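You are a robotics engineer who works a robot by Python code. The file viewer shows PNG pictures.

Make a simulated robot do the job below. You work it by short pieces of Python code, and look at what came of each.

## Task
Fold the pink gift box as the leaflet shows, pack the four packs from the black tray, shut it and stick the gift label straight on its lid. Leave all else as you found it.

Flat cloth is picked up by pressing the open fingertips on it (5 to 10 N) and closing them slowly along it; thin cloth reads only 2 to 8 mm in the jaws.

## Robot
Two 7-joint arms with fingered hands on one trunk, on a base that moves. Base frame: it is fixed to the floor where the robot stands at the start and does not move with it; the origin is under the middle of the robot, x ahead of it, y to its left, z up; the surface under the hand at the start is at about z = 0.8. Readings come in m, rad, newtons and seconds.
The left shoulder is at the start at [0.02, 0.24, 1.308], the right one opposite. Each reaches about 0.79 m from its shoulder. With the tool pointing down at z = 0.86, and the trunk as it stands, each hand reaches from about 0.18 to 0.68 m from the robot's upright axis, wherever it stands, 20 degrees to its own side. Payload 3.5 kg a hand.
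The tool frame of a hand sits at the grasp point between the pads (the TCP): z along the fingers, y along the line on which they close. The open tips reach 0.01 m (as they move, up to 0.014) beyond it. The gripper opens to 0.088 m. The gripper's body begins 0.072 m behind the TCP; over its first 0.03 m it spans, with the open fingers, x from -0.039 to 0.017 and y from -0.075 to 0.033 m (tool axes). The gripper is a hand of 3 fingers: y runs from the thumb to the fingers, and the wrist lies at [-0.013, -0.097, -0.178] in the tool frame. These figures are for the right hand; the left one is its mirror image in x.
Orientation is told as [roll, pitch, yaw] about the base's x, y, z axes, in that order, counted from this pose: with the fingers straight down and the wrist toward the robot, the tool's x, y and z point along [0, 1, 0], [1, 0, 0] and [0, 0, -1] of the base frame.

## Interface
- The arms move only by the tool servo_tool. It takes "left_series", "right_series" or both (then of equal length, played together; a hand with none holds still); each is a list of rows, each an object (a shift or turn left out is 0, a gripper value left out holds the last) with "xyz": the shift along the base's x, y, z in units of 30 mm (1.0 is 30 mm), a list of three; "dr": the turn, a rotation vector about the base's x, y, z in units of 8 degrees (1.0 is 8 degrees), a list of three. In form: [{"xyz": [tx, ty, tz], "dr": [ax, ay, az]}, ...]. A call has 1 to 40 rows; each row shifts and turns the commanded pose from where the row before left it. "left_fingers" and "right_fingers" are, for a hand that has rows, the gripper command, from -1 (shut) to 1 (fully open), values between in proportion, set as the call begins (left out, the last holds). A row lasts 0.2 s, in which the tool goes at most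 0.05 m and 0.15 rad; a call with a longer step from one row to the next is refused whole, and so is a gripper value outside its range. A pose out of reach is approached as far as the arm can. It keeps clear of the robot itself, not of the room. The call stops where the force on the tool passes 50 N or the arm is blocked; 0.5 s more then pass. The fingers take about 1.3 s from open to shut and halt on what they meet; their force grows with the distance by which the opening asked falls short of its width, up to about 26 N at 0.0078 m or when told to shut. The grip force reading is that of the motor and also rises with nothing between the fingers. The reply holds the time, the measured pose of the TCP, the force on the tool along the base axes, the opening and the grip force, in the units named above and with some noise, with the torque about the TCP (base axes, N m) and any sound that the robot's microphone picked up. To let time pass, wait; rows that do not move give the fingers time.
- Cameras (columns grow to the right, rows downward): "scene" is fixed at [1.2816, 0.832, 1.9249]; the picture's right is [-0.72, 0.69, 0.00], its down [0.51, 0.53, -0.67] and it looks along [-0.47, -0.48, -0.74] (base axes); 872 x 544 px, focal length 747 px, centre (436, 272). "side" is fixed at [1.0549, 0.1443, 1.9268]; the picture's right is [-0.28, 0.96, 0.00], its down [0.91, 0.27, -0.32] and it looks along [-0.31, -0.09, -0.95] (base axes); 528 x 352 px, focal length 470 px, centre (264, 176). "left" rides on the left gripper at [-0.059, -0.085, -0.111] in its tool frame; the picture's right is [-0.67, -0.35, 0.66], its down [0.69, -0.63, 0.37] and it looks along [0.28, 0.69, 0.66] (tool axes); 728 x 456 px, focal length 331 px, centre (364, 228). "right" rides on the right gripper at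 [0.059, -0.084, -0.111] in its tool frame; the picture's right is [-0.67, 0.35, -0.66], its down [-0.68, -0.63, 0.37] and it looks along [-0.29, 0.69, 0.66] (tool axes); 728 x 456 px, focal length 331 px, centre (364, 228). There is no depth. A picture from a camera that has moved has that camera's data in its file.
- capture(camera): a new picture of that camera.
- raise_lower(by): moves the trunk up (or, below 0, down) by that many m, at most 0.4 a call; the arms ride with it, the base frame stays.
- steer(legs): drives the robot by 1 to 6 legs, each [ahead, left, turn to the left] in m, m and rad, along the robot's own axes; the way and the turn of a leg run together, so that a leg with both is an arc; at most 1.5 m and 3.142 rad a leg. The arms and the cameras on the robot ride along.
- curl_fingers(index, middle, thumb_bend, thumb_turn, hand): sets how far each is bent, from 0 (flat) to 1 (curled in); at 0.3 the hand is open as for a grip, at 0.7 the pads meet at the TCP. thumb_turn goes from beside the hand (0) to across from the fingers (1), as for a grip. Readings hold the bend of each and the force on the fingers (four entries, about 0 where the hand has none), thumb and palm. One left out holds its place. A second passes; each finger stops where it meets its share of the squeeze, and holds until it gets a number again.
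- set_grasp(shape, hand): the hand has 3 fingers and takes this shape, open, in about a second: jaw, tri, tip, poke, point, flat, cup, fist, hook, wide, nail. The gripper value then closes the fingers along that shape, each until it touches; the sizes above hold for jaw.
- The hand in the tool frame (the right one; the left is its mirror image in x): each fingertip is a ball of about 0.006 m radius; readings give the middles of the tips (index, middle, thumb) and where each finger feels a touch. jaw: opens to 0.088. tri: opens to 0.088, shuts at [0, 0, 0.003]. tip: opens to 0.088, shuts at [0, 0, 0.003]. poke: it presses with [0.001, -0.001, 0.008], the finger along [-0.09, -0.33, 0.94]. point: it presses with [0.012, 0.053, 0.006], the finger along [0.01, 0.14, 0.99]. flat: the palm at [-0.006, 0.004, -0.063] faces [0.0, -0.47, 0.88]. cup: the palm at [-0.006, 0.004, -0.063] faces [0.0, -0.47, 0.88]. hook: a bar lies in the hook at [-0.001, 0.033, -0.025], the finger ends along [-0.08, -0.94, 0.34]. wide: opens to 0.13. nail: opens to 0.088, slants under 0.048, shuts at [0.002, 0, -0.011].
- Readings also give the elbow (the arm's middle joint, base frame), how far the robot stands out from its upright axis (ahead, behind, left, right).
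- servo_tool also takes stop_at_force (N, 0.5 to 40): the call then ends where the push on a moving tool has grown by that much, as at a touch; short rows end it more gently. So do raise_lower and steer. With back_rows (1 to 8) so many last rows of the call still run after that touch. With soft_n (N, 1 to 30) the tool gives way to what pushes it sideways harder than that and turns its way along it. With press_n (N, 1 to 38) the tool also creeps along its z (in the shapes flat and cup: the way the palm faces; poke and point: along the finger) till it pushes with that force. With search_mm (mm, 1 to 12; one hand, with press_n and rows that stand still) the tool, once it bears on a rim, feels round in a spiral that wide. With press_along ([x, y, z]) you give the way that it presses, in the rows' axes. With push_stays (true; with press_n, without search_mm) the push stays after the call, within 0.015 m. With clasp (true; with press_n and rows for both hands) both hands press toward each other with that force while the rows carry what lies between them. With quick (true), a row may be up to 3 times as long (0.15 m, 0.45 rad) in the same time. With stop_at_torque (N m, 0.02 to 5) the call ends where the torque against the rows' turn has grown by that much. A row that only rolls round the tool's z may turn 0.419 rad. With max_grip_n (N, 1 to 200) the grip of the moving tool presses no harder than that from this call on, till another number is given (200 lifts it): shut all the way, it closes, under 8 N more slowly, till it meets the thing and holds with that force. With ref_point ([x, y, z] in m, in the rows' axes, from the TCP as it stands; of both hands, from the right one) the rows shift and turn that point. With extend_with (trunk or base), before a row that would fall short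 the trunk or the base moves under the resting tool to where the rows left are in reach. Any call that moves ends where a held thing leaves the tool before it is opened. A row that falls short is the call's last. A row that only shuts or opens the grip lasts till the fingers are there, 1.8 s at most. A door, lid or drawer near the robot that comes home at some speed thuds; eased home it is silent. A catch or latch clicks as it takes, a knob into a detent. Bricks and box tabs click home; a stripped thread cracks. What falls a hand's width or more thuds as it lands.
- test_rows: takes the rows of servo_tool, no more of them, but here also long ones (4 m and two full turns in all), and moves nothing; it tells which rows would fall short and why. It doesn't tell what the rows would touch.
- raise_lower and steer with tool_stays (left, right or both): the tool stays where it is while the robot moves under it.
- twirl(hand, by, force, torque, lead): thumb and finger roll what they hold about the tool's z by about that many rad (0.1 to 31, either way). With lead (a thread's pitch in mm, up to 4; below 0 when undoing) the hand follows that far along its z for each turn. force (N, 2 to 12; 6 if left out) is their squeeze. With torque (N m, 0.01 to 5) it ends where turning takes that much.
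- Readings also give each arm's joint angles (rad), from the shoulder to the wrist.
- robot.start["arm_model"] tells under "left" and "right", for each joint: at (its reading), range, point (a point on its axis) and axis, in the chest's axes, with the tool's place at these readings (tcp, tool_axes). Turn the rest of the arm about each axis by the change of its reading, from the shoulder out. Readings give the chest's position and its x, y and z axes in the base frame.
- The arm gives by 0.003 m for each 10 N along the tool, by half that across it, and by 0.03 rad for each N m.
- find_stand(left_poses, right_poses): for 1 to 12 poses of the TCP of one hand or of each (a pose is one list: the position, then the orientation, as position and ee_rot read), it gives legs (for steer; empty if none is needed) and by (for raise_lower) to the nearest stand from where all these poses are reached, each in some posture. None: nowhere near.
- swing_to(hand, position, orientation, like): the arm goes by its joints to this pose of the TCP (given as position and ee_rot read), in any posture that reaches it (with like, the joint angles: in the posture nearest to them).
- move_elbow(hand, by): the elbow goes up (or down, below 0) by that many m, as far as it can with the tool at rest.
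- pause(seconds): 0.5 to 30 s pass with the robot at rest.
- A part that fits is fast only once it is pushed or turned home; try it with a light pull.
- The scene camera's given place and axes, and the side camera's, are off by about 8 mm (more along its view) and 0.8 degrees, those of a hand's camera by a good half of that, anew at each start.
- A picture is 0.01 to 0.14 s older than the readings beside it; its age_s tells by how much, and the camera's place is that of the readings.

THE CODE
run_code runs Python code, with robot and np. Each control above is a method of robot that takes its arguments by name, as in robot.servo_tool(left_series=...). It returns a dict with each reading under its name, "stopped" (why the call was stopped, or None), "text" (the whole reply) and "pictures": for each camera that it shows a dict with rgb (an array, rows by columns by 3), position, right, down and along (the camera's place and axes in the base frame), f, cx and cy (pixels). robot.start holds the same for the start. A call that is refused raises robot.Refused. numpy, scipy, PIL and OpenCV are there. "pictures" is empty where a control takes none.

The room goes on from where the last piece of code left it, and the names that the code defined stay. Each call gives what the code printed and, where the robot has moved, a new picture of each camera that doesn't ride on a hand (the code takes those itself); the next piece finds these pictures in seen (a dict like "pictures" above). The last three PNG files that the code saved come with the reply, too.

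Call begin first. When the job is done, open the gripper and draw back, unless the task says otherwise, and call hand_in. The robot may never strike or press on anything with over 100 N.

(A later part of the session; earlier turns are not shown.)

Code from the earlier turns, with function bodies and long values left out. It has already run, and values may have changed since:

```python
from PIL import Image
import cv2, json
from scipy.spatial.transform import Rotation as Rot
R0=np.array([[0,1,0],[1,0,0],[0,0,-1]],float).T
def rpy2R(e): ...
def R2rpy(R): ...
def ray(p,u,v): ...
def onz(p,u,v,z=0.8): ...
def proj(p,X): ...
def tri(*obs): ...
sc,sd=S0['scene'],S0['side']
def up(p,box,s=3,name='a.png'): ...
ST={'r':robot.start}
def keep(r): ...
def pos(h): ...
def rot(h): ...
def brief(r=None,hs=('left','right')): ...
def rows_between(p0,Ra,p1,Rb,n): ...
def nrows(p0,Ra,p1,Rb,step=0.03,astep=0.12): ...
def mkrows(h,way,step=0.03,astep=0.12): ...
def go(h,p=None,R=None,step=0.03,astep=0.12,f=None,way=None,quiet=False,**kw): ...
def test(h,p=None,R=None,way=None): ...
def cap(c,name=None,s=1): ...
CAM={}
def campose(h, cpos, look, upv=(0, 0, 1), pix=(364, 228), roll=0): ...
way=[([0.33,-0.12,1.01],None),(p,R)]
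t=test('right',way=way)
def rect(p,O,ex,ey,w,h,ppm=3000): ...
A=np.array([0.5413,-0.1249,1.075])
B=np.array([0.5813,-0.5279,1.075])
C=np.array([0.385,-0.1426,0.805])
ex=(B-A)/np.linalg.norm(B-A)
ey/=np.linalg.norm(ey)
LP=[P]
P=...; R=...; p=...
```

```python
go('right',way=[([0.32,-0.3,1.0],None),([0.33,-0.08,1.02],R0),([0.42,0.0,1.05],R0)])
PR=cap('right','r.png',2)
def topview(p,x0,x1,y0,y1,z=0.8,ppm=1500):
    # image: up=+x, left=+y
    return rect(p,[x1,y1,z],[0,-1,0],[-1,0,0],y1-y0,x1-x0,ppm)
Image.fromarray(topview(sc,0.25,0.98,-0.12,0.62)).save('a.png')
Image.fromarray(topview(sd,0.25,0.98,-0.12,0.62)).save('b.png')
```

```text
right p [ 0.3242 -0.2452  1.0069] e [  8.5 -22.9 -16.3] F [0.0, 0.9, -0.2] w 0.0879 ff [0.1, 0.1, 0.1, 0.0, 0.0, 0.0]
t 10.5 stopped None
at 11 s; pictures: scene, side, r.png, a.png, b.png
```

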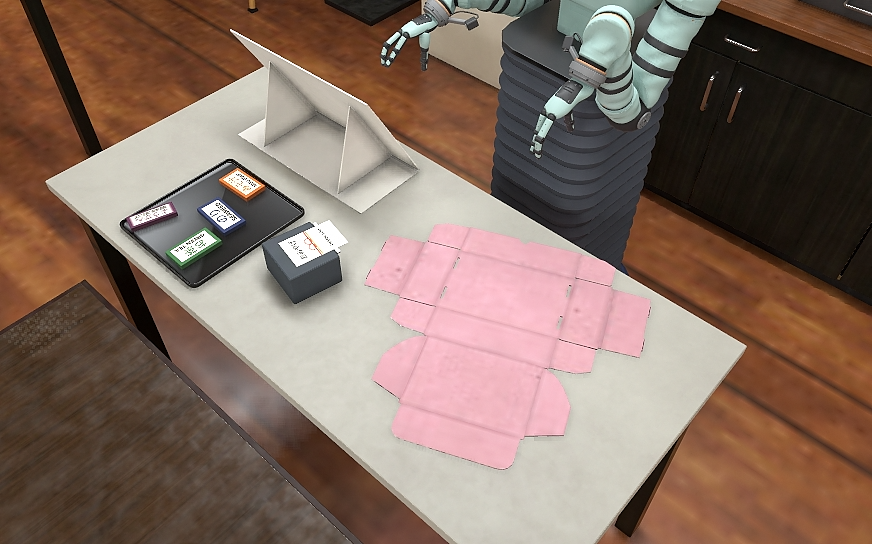

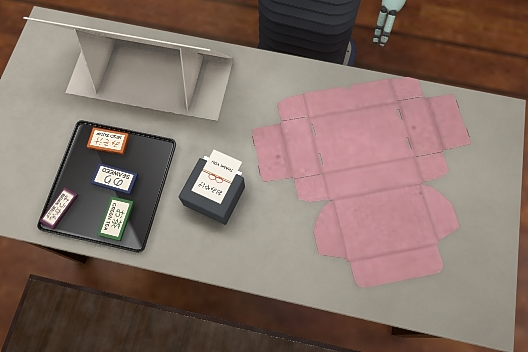

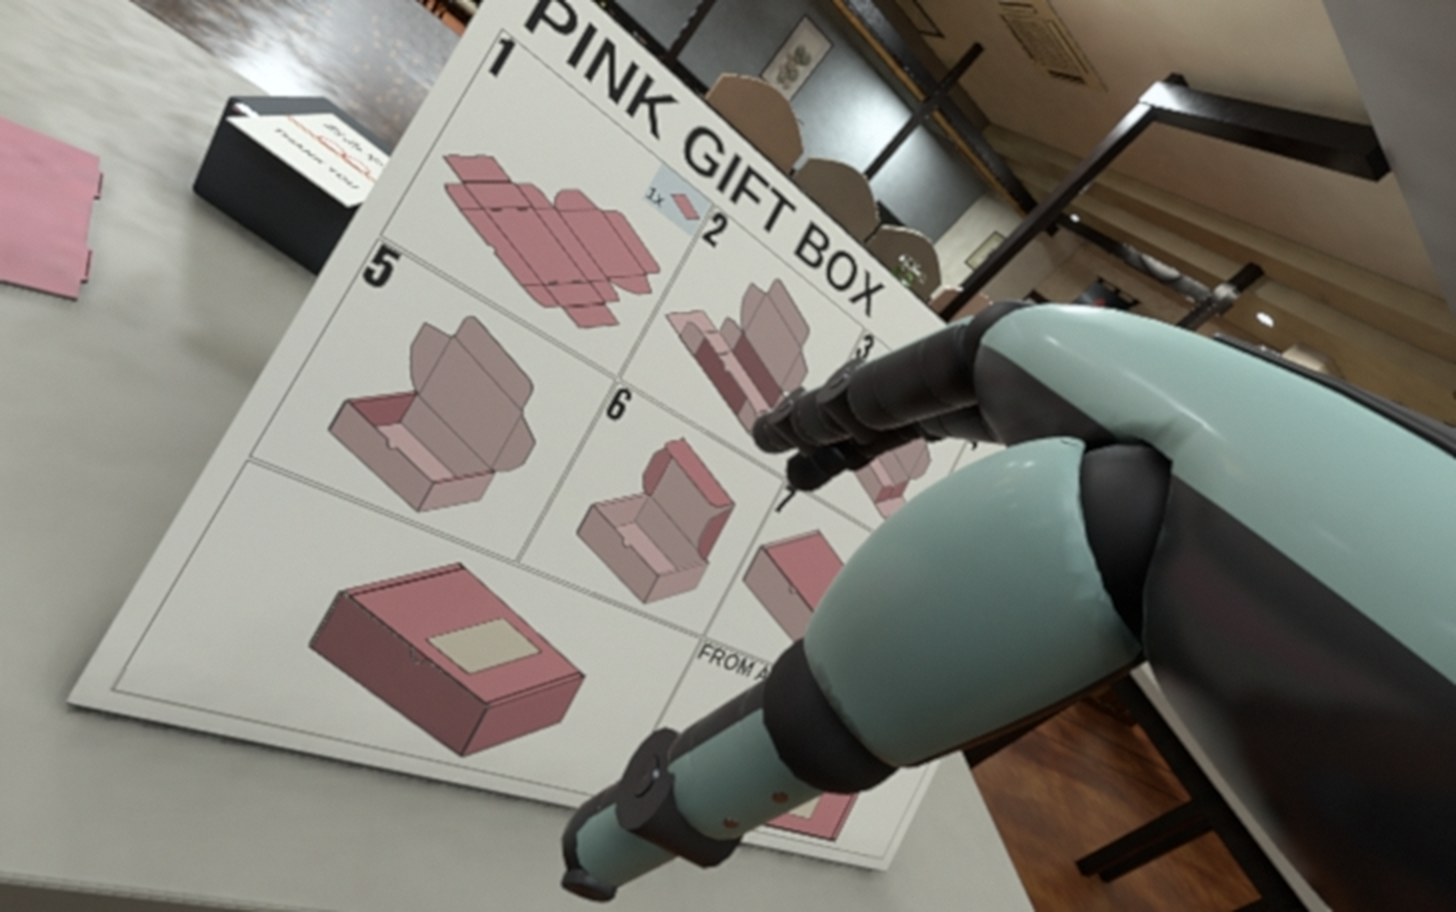

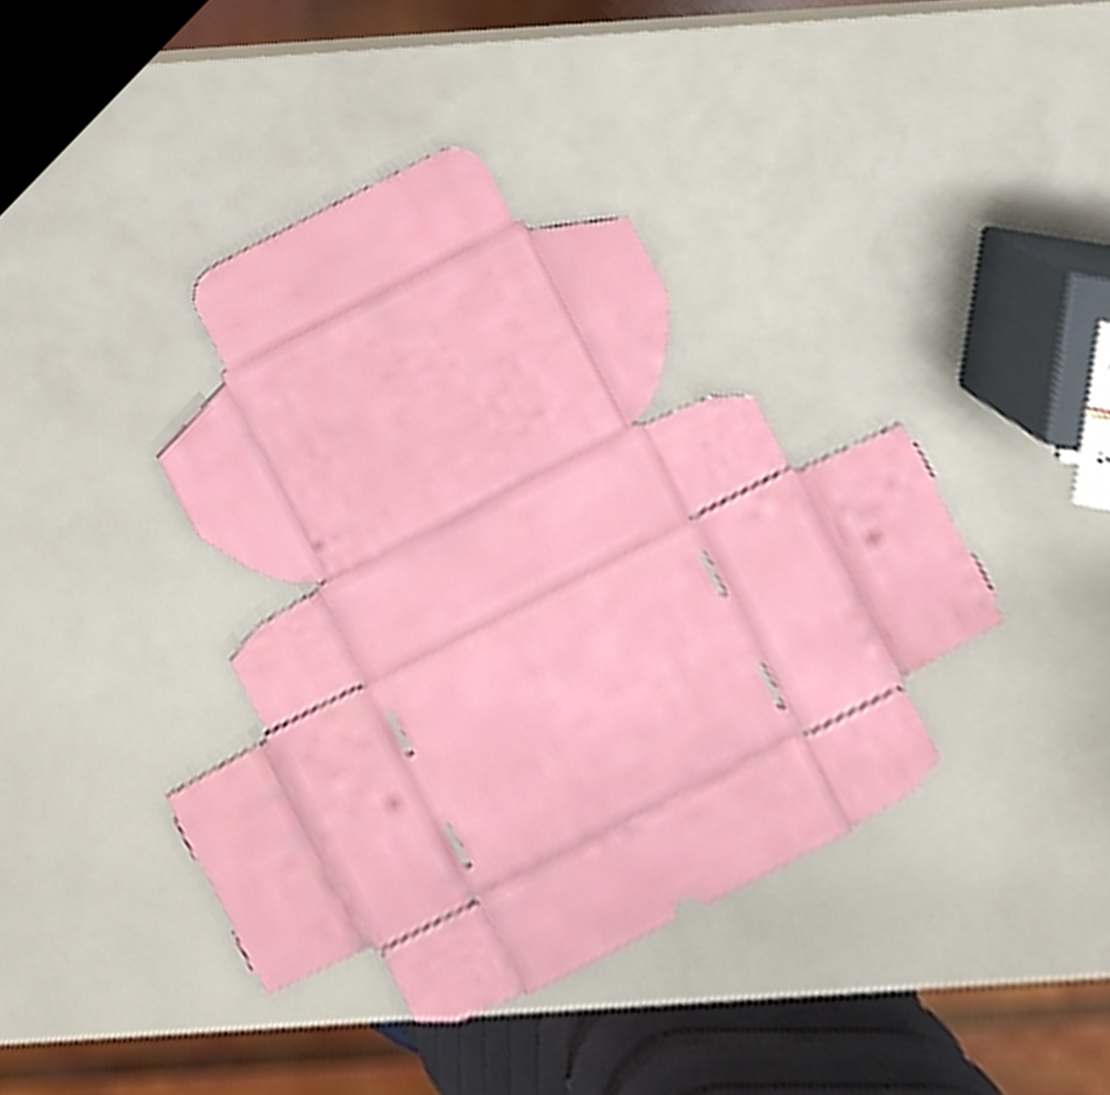

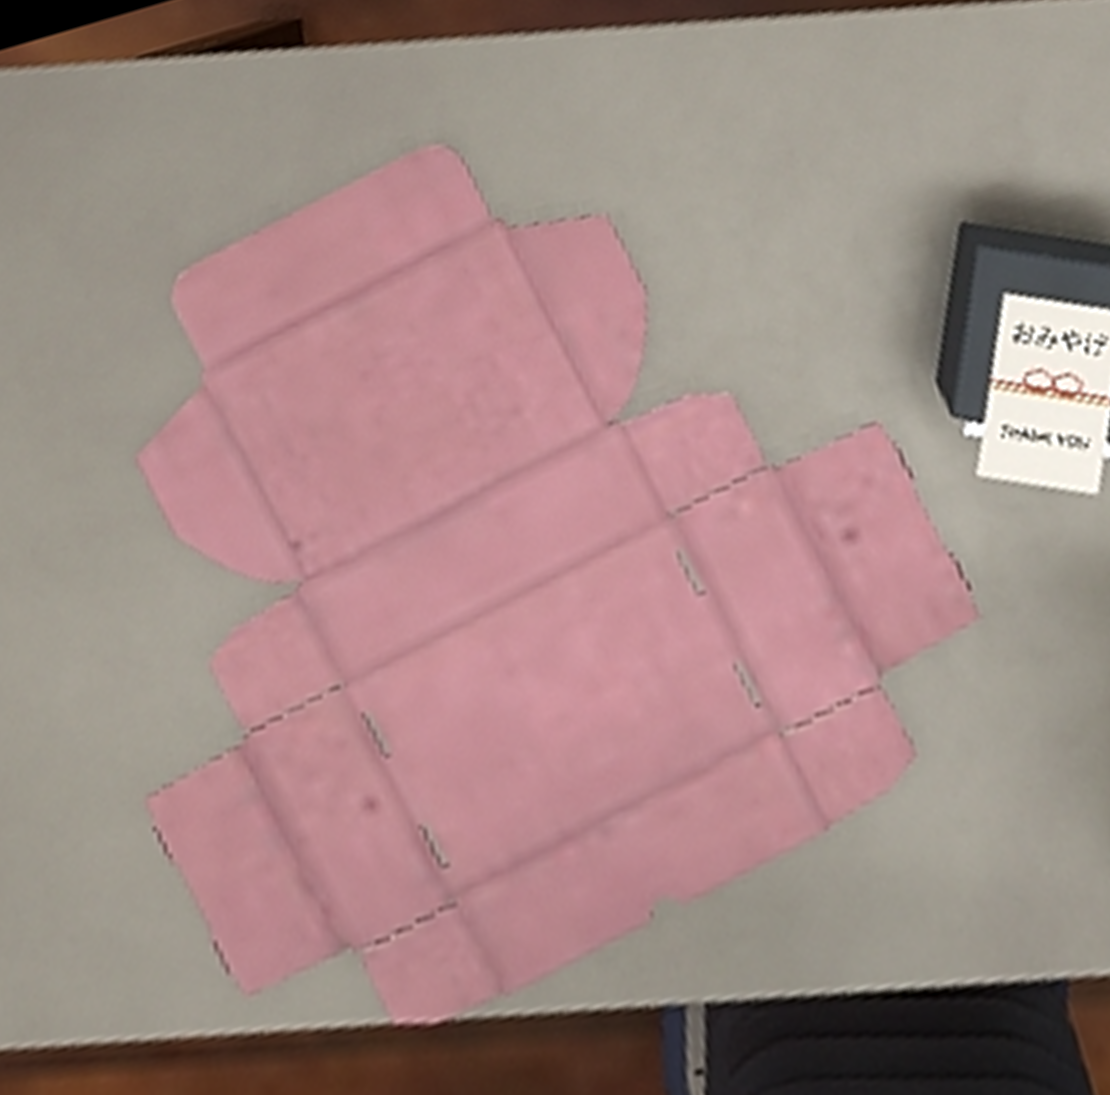

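```python
print(ST['r']['text'])
print([k for k in ST['r'].keys()])
way=[([0.34,-0.08,0.99],None),([0.42,0.0,1.03],R0)]
test('right',way=way)
```

```text
time: 10.5
left_position: [0.3767, 0.2093, 1.0849]
left_ee_rot: [0.001, 0.001, -0.001]
left_wrist_force: [-0.9, 0.2, 0.1]
left_ft_torque: [-0.01, 0.0, 0.0]
left_gripper_width: 0.0878
left_gripper_force: 0.0
left_shape: jaw
left_bend: [0.3, 0.3, 0.3, 0.97]
left_finger forces: [0.0, 0.0, 0.0, 0.1, 0.0, 0.0]
left_fingertips: [[-0.0052, 0.0493, 0.0021], [0.0085, 0.0502, 0.0025], [-0.0005, -0.0492, 0.0013]]
left_joint angles: [0.288, -0.096, 0.066, 2.414, 1.044, -2.714, 1.087]
left_elbow: [0.1236, 0.2065, 1.024]
right_position: [0.3242, -0.2452, 1.0069]
right_ee_rot: [0.149, -0.399, -0.284]
right_wrist_force: [0.0, 0.9, -0.2]
right_ft_torque: [-0.02, 0.04, -0.03]
right_gripper_width: 0.0879
right_gripper_force: 0.0
right_shape: jaw
right_bend: [0.3, 0.3, 0.3, 0.97]
right_finger forces: [0.1, 0.1, 0.1, 0.0, 0.0, 0.0]
right_fingertips: [[0.0052, 0.0485, 0.0019], [-0.0093, 0.0502, 0.0022], [0.0006, -0.0497, 0.0008]]
right_joint angles: [-0.489, -0.045, -0.124, 2.512, 0.178, -1.152, 0.543]
right_elbow: [-0.1053, -0.2174, 1.028]
right hand out of reach, approached as far as the arm can: row 10 (row 10: the arm would meet the robot's body; short by 0.024 m and 0.07 rad)
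right joints allow a turn about the tool's z of: [0.0, -5.585]
trunk travel left (down, up): [-0.381, 0.074]
robot x, y, heading: [0.0038, 0.0019, 0.004]
stands out: [0.441, 0.23, 0.302, 0.305]
chest position: [-0.0242, -0.001, 1.3066]
chest axes: [[0.9999, 0.0, -0.0165], [0.0, 1.0, 0.0009], [0.0165, -0.0009, 0.9999]]
['stopped', 'text', 'time', 'left_position', 'left_ee_rot', 'left_wrist_force', 'left_ft_torque', 'left_gripper_width', 'left_gripper_force', 'left_shape', 'left_bend', 'left_finger forces', 'left_fingertips', 'left_joint angles', 'left_elbow', 'right_position', 'right_ee_rot', 'right_wrist_force', 'right_ft_torque', 'right_gripper_width', 'right_gripper_force', 'right_shape', 'right_bend', 'right_finger forces', 'right_fingertips', 'right_joint angles', 'right_elbow', 'right hand out of reach, approached as far as the arm can', "right joints allow a turn about the tool's z of", 'trunk travel left (down, up)', 'robot x, y, heading', 'stands out', 'chest position', 'chest axes', 'pictures']
right hand would fall short: row 7 (row 7: the arm would meet the robot's body; short by 0.005 m and 0.017 rad; another posture of the arm reaches the last pose; with extend_with the robot looks for a place from which the rows are in reach)
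right fingertips at the last pose, as now bent (base frame): [[0.468, 0.007, 1.025], [0.469, -0.007, 1.024], [0.369, 0.002, 1.026]]
at 11 s; pictures: scene, side
```

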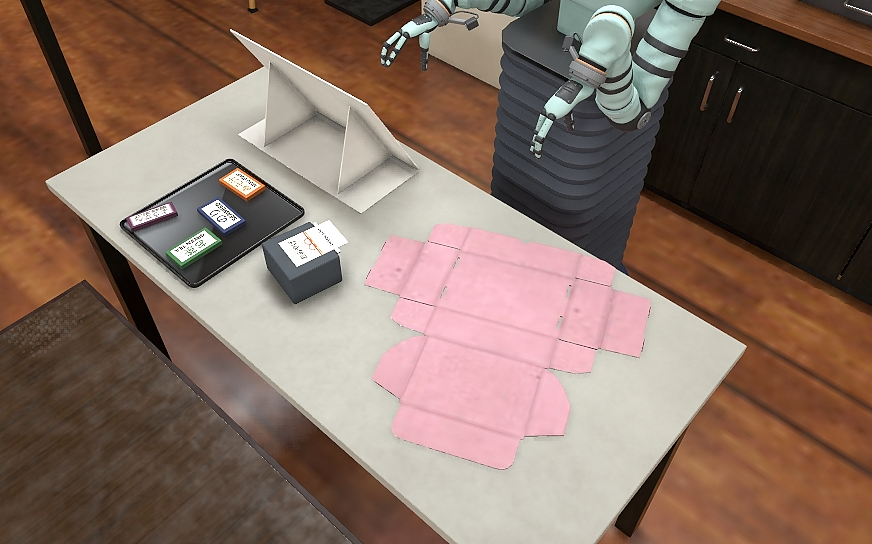

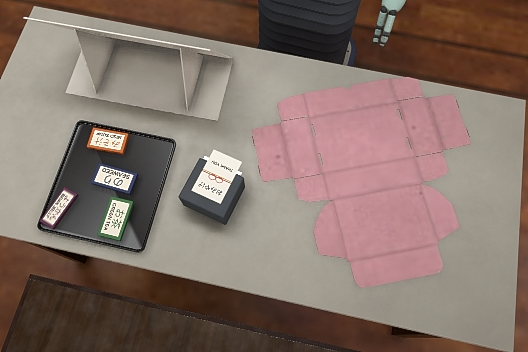

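```python
Image.fromarray(topview(sd,0.2,1.1,-0.85,0.9,ppm=800)).save('a.png')
Image.fromarray(topview(sc,0.2,1.1,-0.85,0.9,ppm=800)).save('b.png')
for n,(u,v) in dict(orange=(108,139),blue=(116,176),green=(117,218),purple=(60,207)).items():
    X=onz(sd,u,v,0.825);print(n,X)
    for e in ([0,0,0],[0,-0.5,0]):
        r=robot.find_stand(right_poses=[list(X)+e]);print(r['text'])
for u,v in ((47,182),(745,347)): print(onz(sc,u,v))
for u,v in ((34,6),(526,99)): print(onz(sd,u,v))
```

```text
orange [ 0.7097 -0.3716  0.825 ]
legs: [[0.075, 0.0, 0.0]]
by: -0.3
legs: []
by: -0.3
blue [ 0.7966 -0.3142  0.825 ]
legs: [[0.15, 0.0, 0.0]]
by: -0.3
legs: [[0.075, 0.0, 0.0]]
by: -0.3
green [ 0.8952 -0.2712  0.825 ]
legs: [[0.225, -0.15, 0.0], [0.0, 0.0, 0.262]]
by: -0.2
legs: [[0.15, 0.0, 0.0]]
by: -0.3
purple [ 0.9088 -0.4141  0.825 ]
legs: [[0.225, -0.15, 0.0], [0.0, 0.0, 0.262]]
by: -0.2
legs: [[0.15, -0.075, 0.0], [0.0, 0.0, 0.262]]
by: -0.3
[ 1.0171 -0.721   0.8   ]
[0.288  0.6327 0.8   ]
[ 0.3742 -0.7499  0.8   ]
[0.2762 0.6482 0.8   ]
at 11 s; pictures: scene, side, a.png, b.png
```

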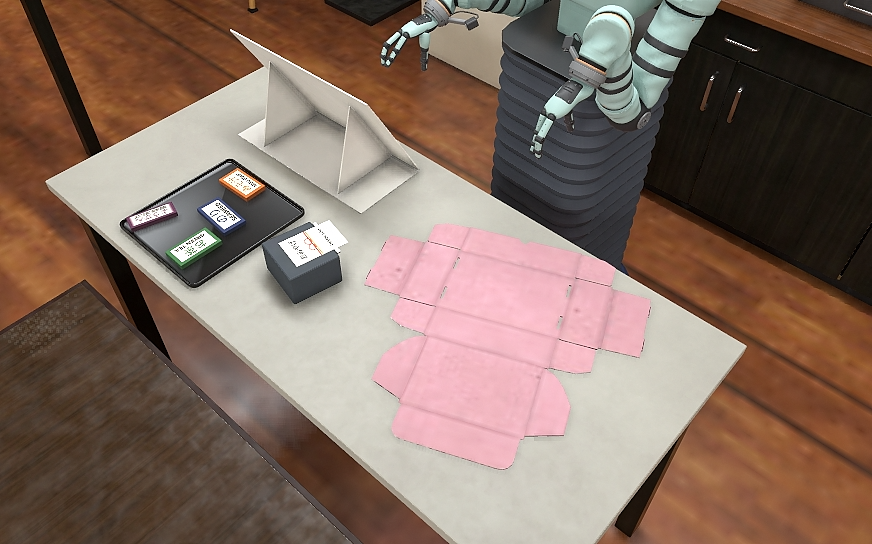

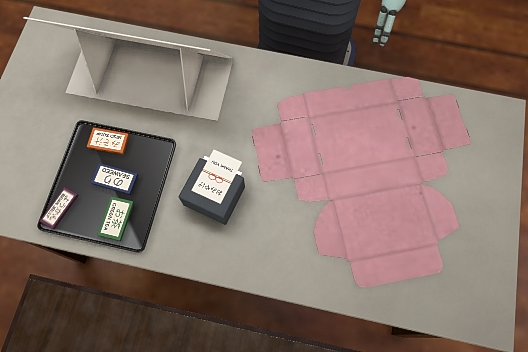

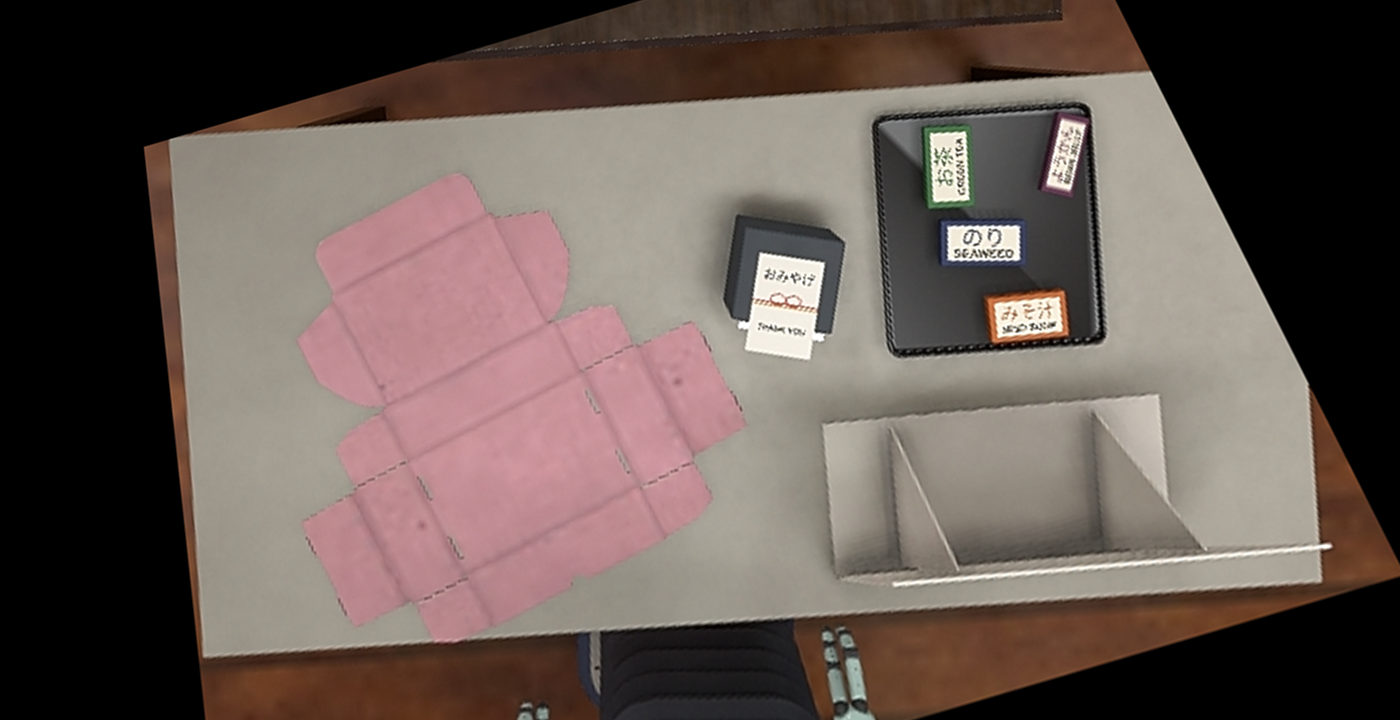

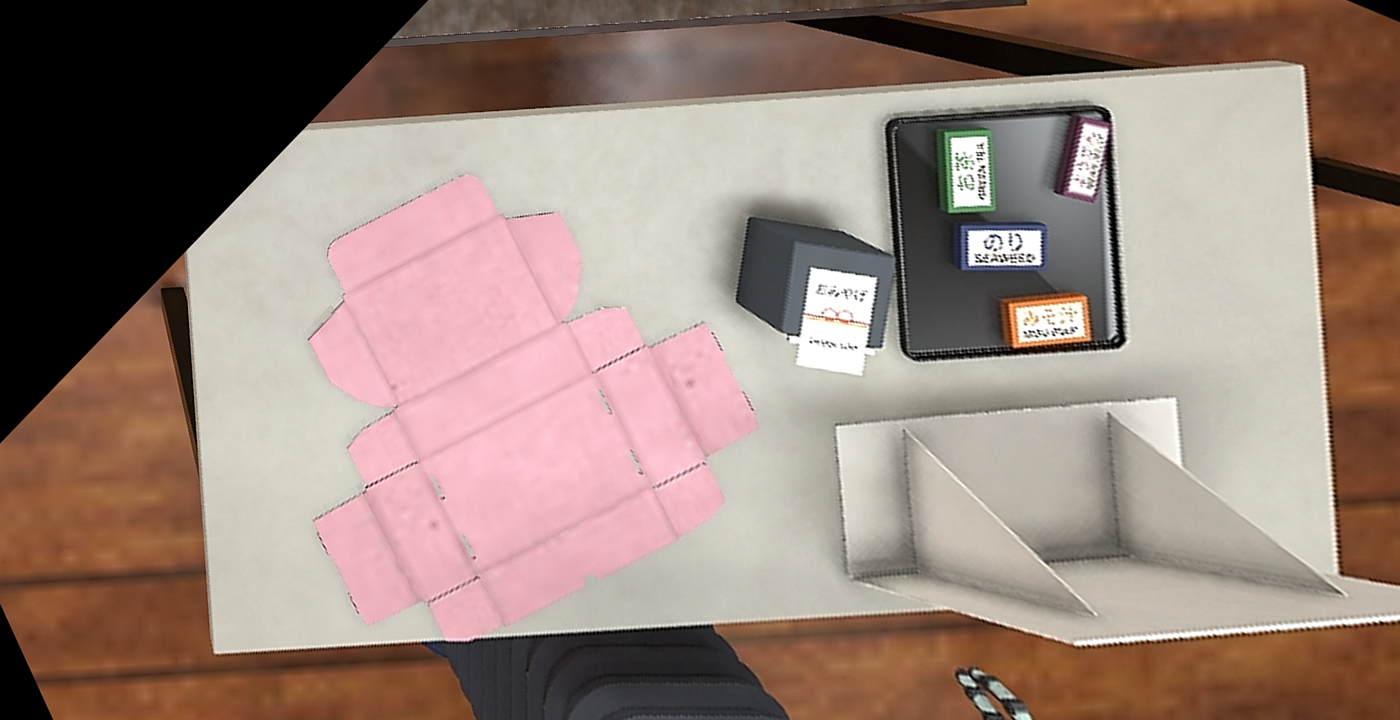

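```python
def brief(r=None,hs=('left','right')):
    r=r or ST['r']
    for h in hs:
        print(h,'p',np.array(r[h+'_position']),'e',np.round(np.degrees(r[h+'_ee_rot']),1),'F',r[h+'_wrist_force'],'w',r[h+'_gripper_width'],'ff',r[h+'_finger forces'])
    std=('_position','_ee_rot','_wrist_force','_ft_torque','_gripper_width','_gripper_force','_shape','_bend','_finger forces','_fingertips','_joint angles','_elbow')
    for l in r['text'].split('\n'):
        k=l.split(':')[0]
        if k in('time','trunk travel left (down, up)','robot x, y, heading','stands out','chest position','chest axes') or any(k==h+s for h in('left','right') for s in std) or 'joints allow' in k: continue
        print('  >>',l)
    print('t',r['time'],'stopped',r['stopped'])
r=keep(robot.steer(legs=[[0,0.27,0.0],[0,0,0.055]]));print(r['text'])
go('right',[0.45,0.03,1.02],rpy2R([0,0,0.06]))
PL=cap('left','l.png',2);PR=cap('right','r.png',2)
```

```text
time: 12.9
left_position: [0.3641, 0.4991, 1.0838]
left_ee_rot: [-0.002, 0.003, 0.055]
left_wrist_force: [0.3, 0.0, 0.6]
left_ft_torque: [-0.03, 0.01, 0.0]
left_gripper_width: 0.0878
left_gripper_force: 0.0
left_shape: jaw
left_bend: [0.3, 0.3, 0.3, 0.97]
left_finger forces: [0.0, 0.0, 0.0, 0.1, 0.1, 0.0]
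left_fingertips: [[-0.0052, 0.0493, 0.0021], [0.0085, 0.0502, 0.0025], [-0.0005, -0.0492, 0.0013]]
left_joint angles: [0.288, -0.096, 0.066, 2.414, 1.044, -2.714, 1.087]
left_elbow: [0.1116, 0.4772, 1.0255]
right_position: [0.3357, 0.0413, 1.0061]
right_ee_rot: [0.154, -0.396, -0.228]
right_wrist_force: [-0.1, 0.2, 0.0]
right_ft_torque: [-0.01, 0.01, -0.02]
right_gripper_width: 0.0879
right_gripper_force: 0.0
right_shape: jaw
right_bend: [0.3, 0.3, 0.3, 0.97]
right_finger forces: [0.1, 0.0, 0.1, 0.1, 0.0, 0.0]
right_fingertips: [[0.0052, 0.0485, 0.0019], [-0.0093, 0.0502, 0.0022], [0.0006, -0.0497, 0.0008]]
right_joint angles: [-0.489, -0.044, -0.12, 2.512, 0.185, -1.152, 0.545]
right_elbow: [-0.0955, 0.0422, 1.0315]
trunk travel left (down, up): [-0.38, 0.074]
robot x, y, heading: [0.0033, 0.2624, 0.053]
stands out: [0.441, 0.23, 0.305, 0.301]
chest position: [-0.0245, 0.2642, 1.3068]
chest axes: [[0.9984, 0.0547, -0.0165], [-0.0547, 0.9985, -0.0017], [0.0164, 0.0026, 0.9999]]
right p [0.4533 0.0283 1.0197] e [0.1 0.1 3.2] F [-0.1, -0.4, 0.0] w 0.0879 ff [0.1, 0.1, 0.0, 0.0, 0.1, 0.0]
t 14.5 stopped None
at 15 s; pictures: scene, side, l.png, r.png
```

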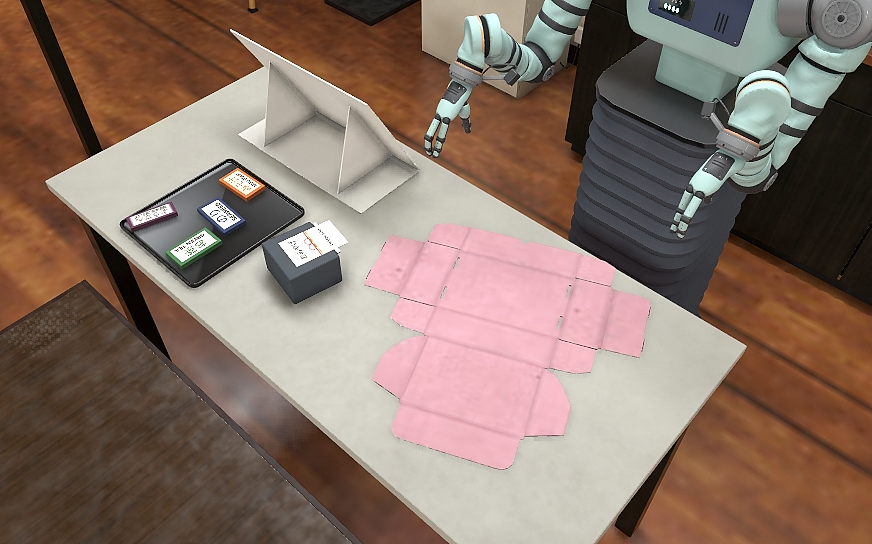

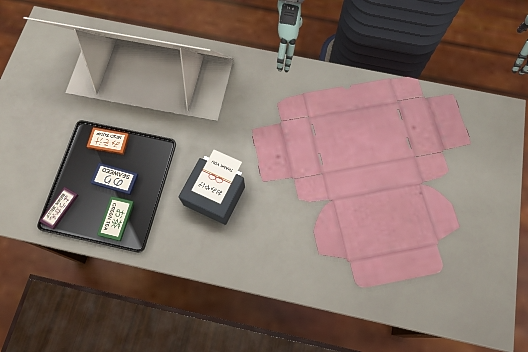

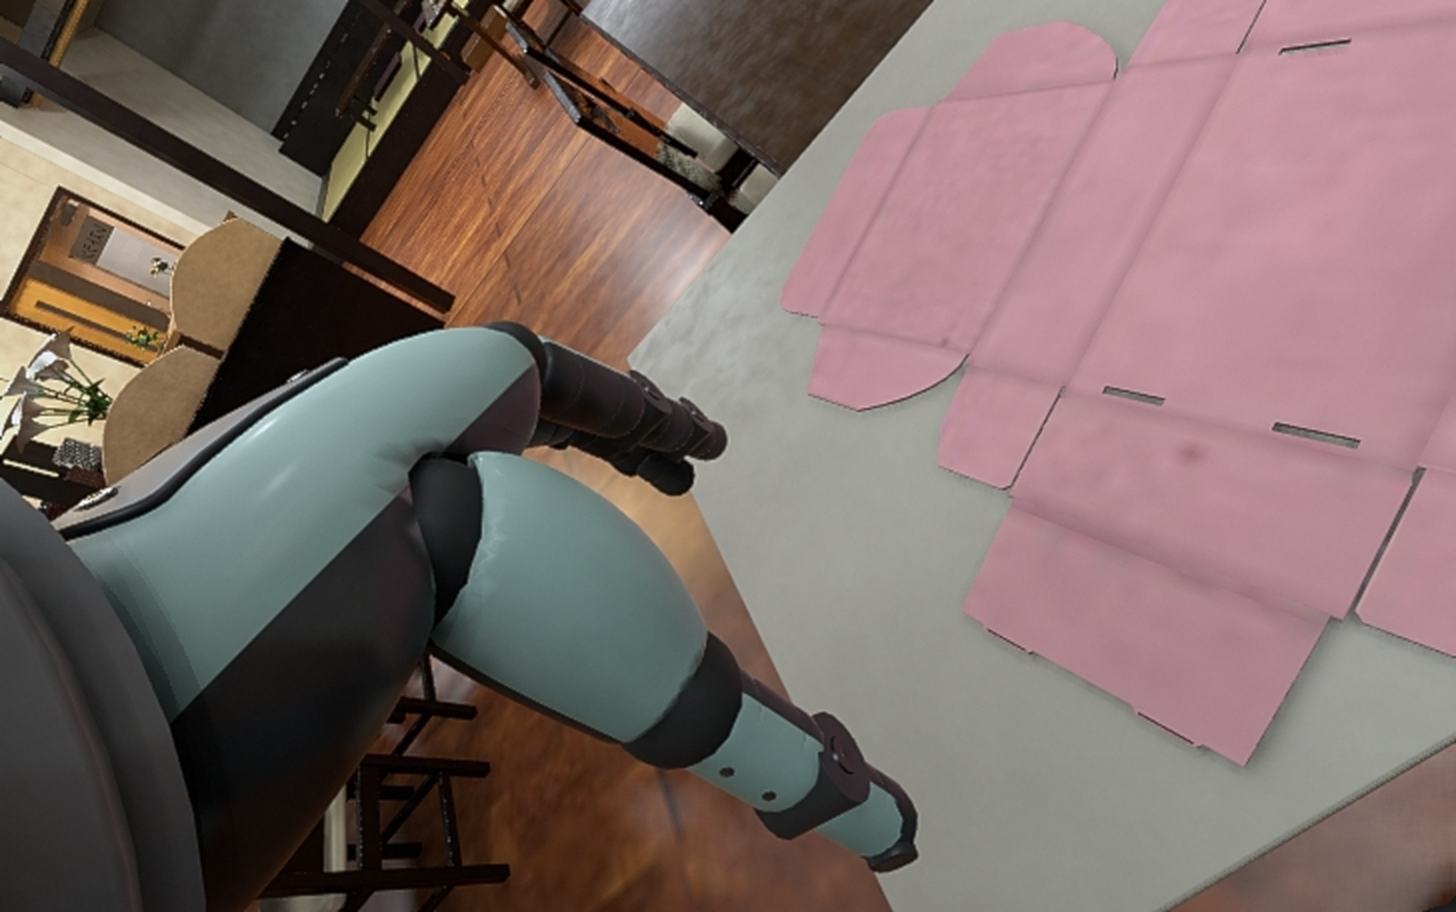

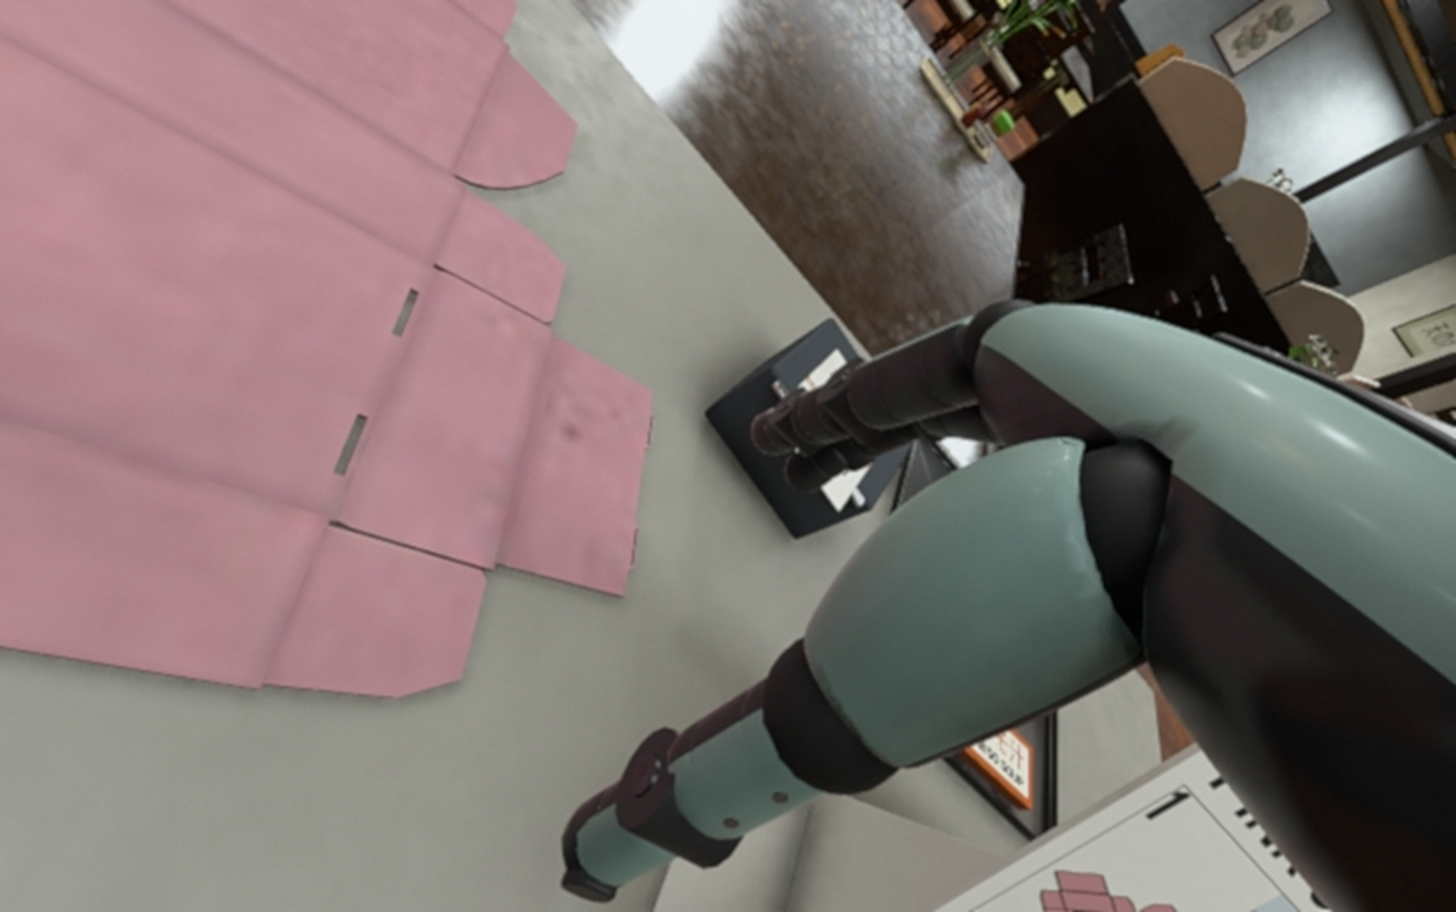

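```python
VIEWS=[PL,PR]
Ry=rpy2R([0,0,0.06])
go('right',[0.40,0.02,0.90],Ry,f=-1)
VIEWS.append(cap('right',''))
go('right',[0.40,0.02,0.835],Ry)
r=go('right',[0.40,0.02,0.79],Ry,step=0.002,stop_at_force=3)
print(r['right_fingertips'])
r=keep(robot.pause(seconds=0.5));brief(r,('right',))
PR=cap('right','r.png',2);VIEWS.append(PR)
```

```text
right p [0.3978 0.0167 0.9009] e [0.1 0.  3.2] F [0.3, -0.1, 0.0] w 0.0503 ff [0.0, 0.0, 0.1, 0.0, 0.0, 0.1]
t 16.0 stopped None
right p [0.3997 0.0209 0.833 ] e [-0.3  0.1  3.8] F [-0.4, -0.1, -1.1] w 0.013 ff [0.0, 0.1, 0.1, 0.0, 0.0, 0.0]
t 17.3 stopped None
right p [0.399  0.0223 0.8095] e [-0.2  0.   3.8] F [0.4, -0.9, 0.0] w 0.0 ff [0.0, 0.0, 0.0, 0.0, 0.0, 0.1]
  >> stopped in row 15 (right hand): the force on the tool changed by as much as was asked; the commanded pose now lies on the row's line, as far along as the tool got
t 20.9 stopped stopped in row 15 (right hand): the force on the tool changed by as much as was asked; the commanded pose now lies on the row's line, as far along as the tool got
[[0.0051, -0.0033, 0.0007], [-0.0082, 0.0011, 0.0027], [-0.0024, 0.0013, 0.0001]]
right p [0.3989 0.0227 0.8093] e [-0.3  0.   3.8] F [0.3, 0.1, 1.2] w 0.0 ff [0.0, 0.1, 0.0, 0.0, 0.0, 0.0]
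  >> left_mean force: [0.14, -0.09, -0.16]
  >> right_mean force: [0.25, -0.34, 1.0]
t 21.4 stopped None
at 21 s; pictures: scene, side, r.png
```

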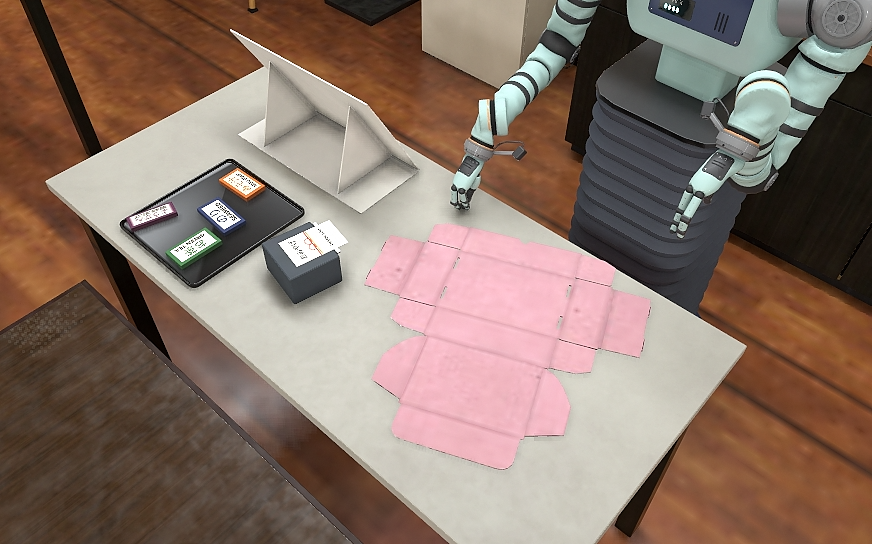

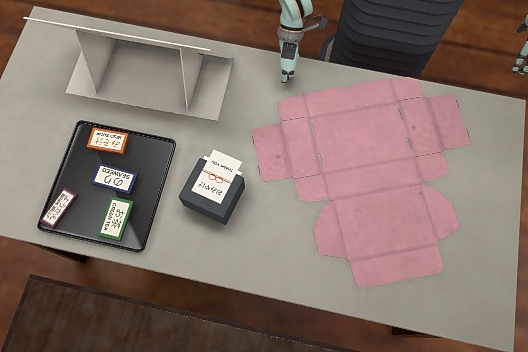

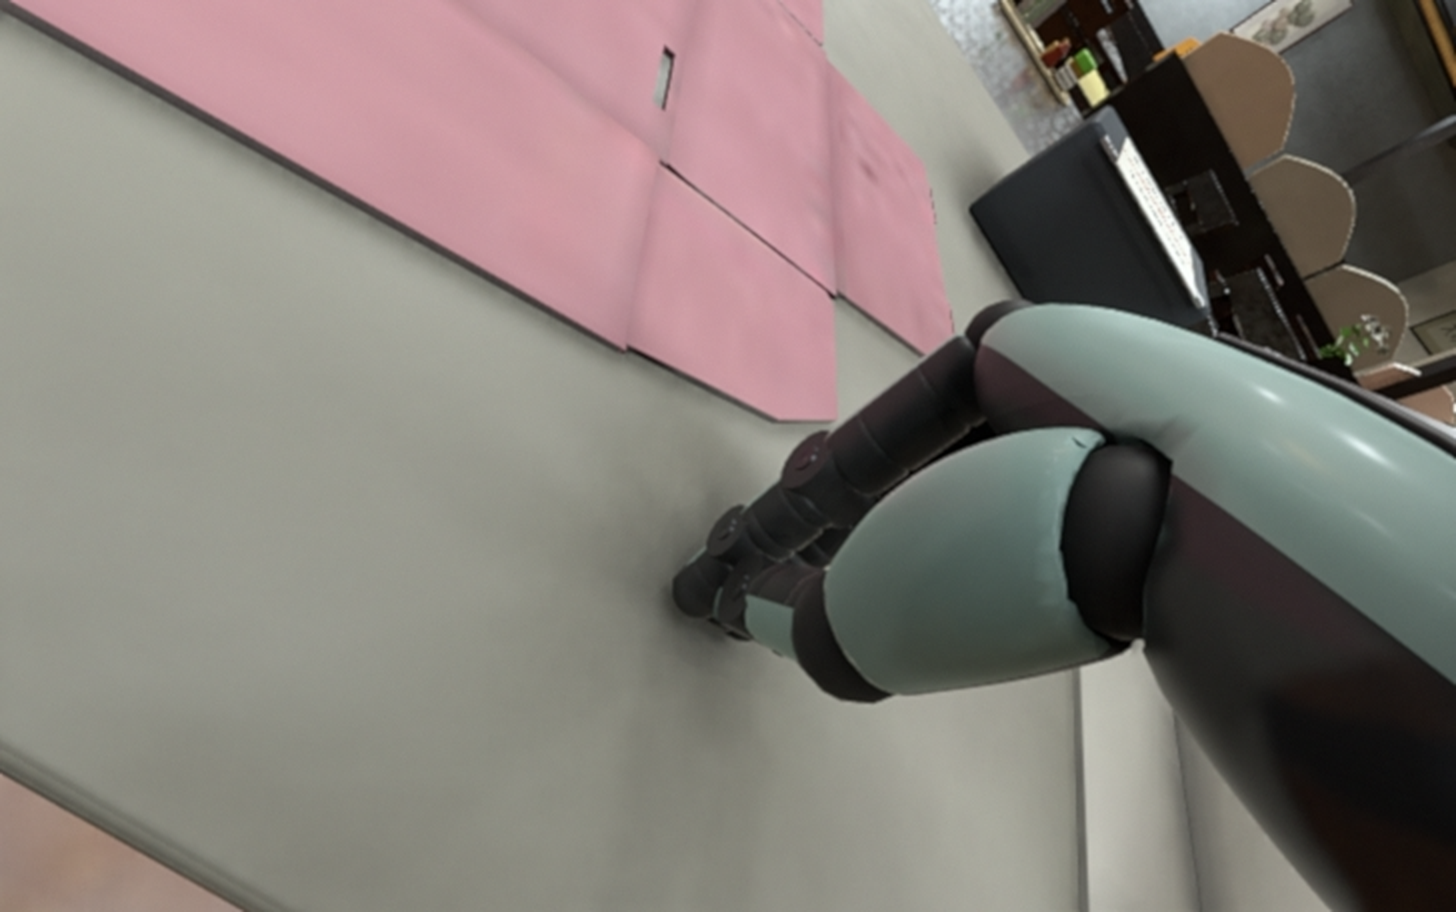

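```python
go('right',[0.40,0.02,0.95],Ry)
def capx(h):
    p=cap(h,''); p['tp']=pos(h).copy(); p['tR']=rot(h).copy(); p['h']=h; return p
LV=[]
for pp,e in (([0.50,0.40,1.08],[0,0,0.3]),([0.60,0.42,1.05],[0,0.0,0.5]),([0.46,0.52,0.90],[0,0,0.3])):
    go('left',pp,rpy2R(e)); keep(robot.pause(seconds=0.5))
    LV.append(capx('left'))
for i,p in enumerate(LV):
    if i<2: Image.fromarray(topview(p,0.25,0.98,-0.12,0.62,z=0.802)).save(f'v{i}.png')
Image.fromarray(LV[2]['rgb']).resize((1456,912),Image.LANCZOS).save('l.png')
```

```text
right p [0.4015 0.0197 0.9478] e [ 0.4 -0.2  3.4] F [0.1, 0.8, 0.0] w 0.0 ff [0.0, 0.0, 0.0, 0.0, 0.0, 0.0]
t 23.3 stopped None
left p [0.501  0.3997 1.0807] e [ 0.3  0.2 17.3] F [-0.2, 0.1, -0.1] w 0.0878 ff [0.0, 0.1, 0.0, 0.0, 0.0, 0.0]
t 24.9 stopped None
left p [0.5971 0.4213 1.0486] e [-0.1 -0.2 28.5] F [-0.5, 0.2, 0.4] w 0.0878 ff [0.0, 0.1, 0.1, 0.1, 0.0, 0.0]
t 27.2 stopped None
left p [0.4598 0.5209 0.9002] e [-0.1  0.  17.4] F [0.5, -0.6, 0.4] w 0.0878 ff [0.1, 0.0, 0.0, 0.1, 0.0, 0.0]
t 29.9 stopped None
at 30 s; pictures: scene, side, v0.png, v1.png, l.png
```

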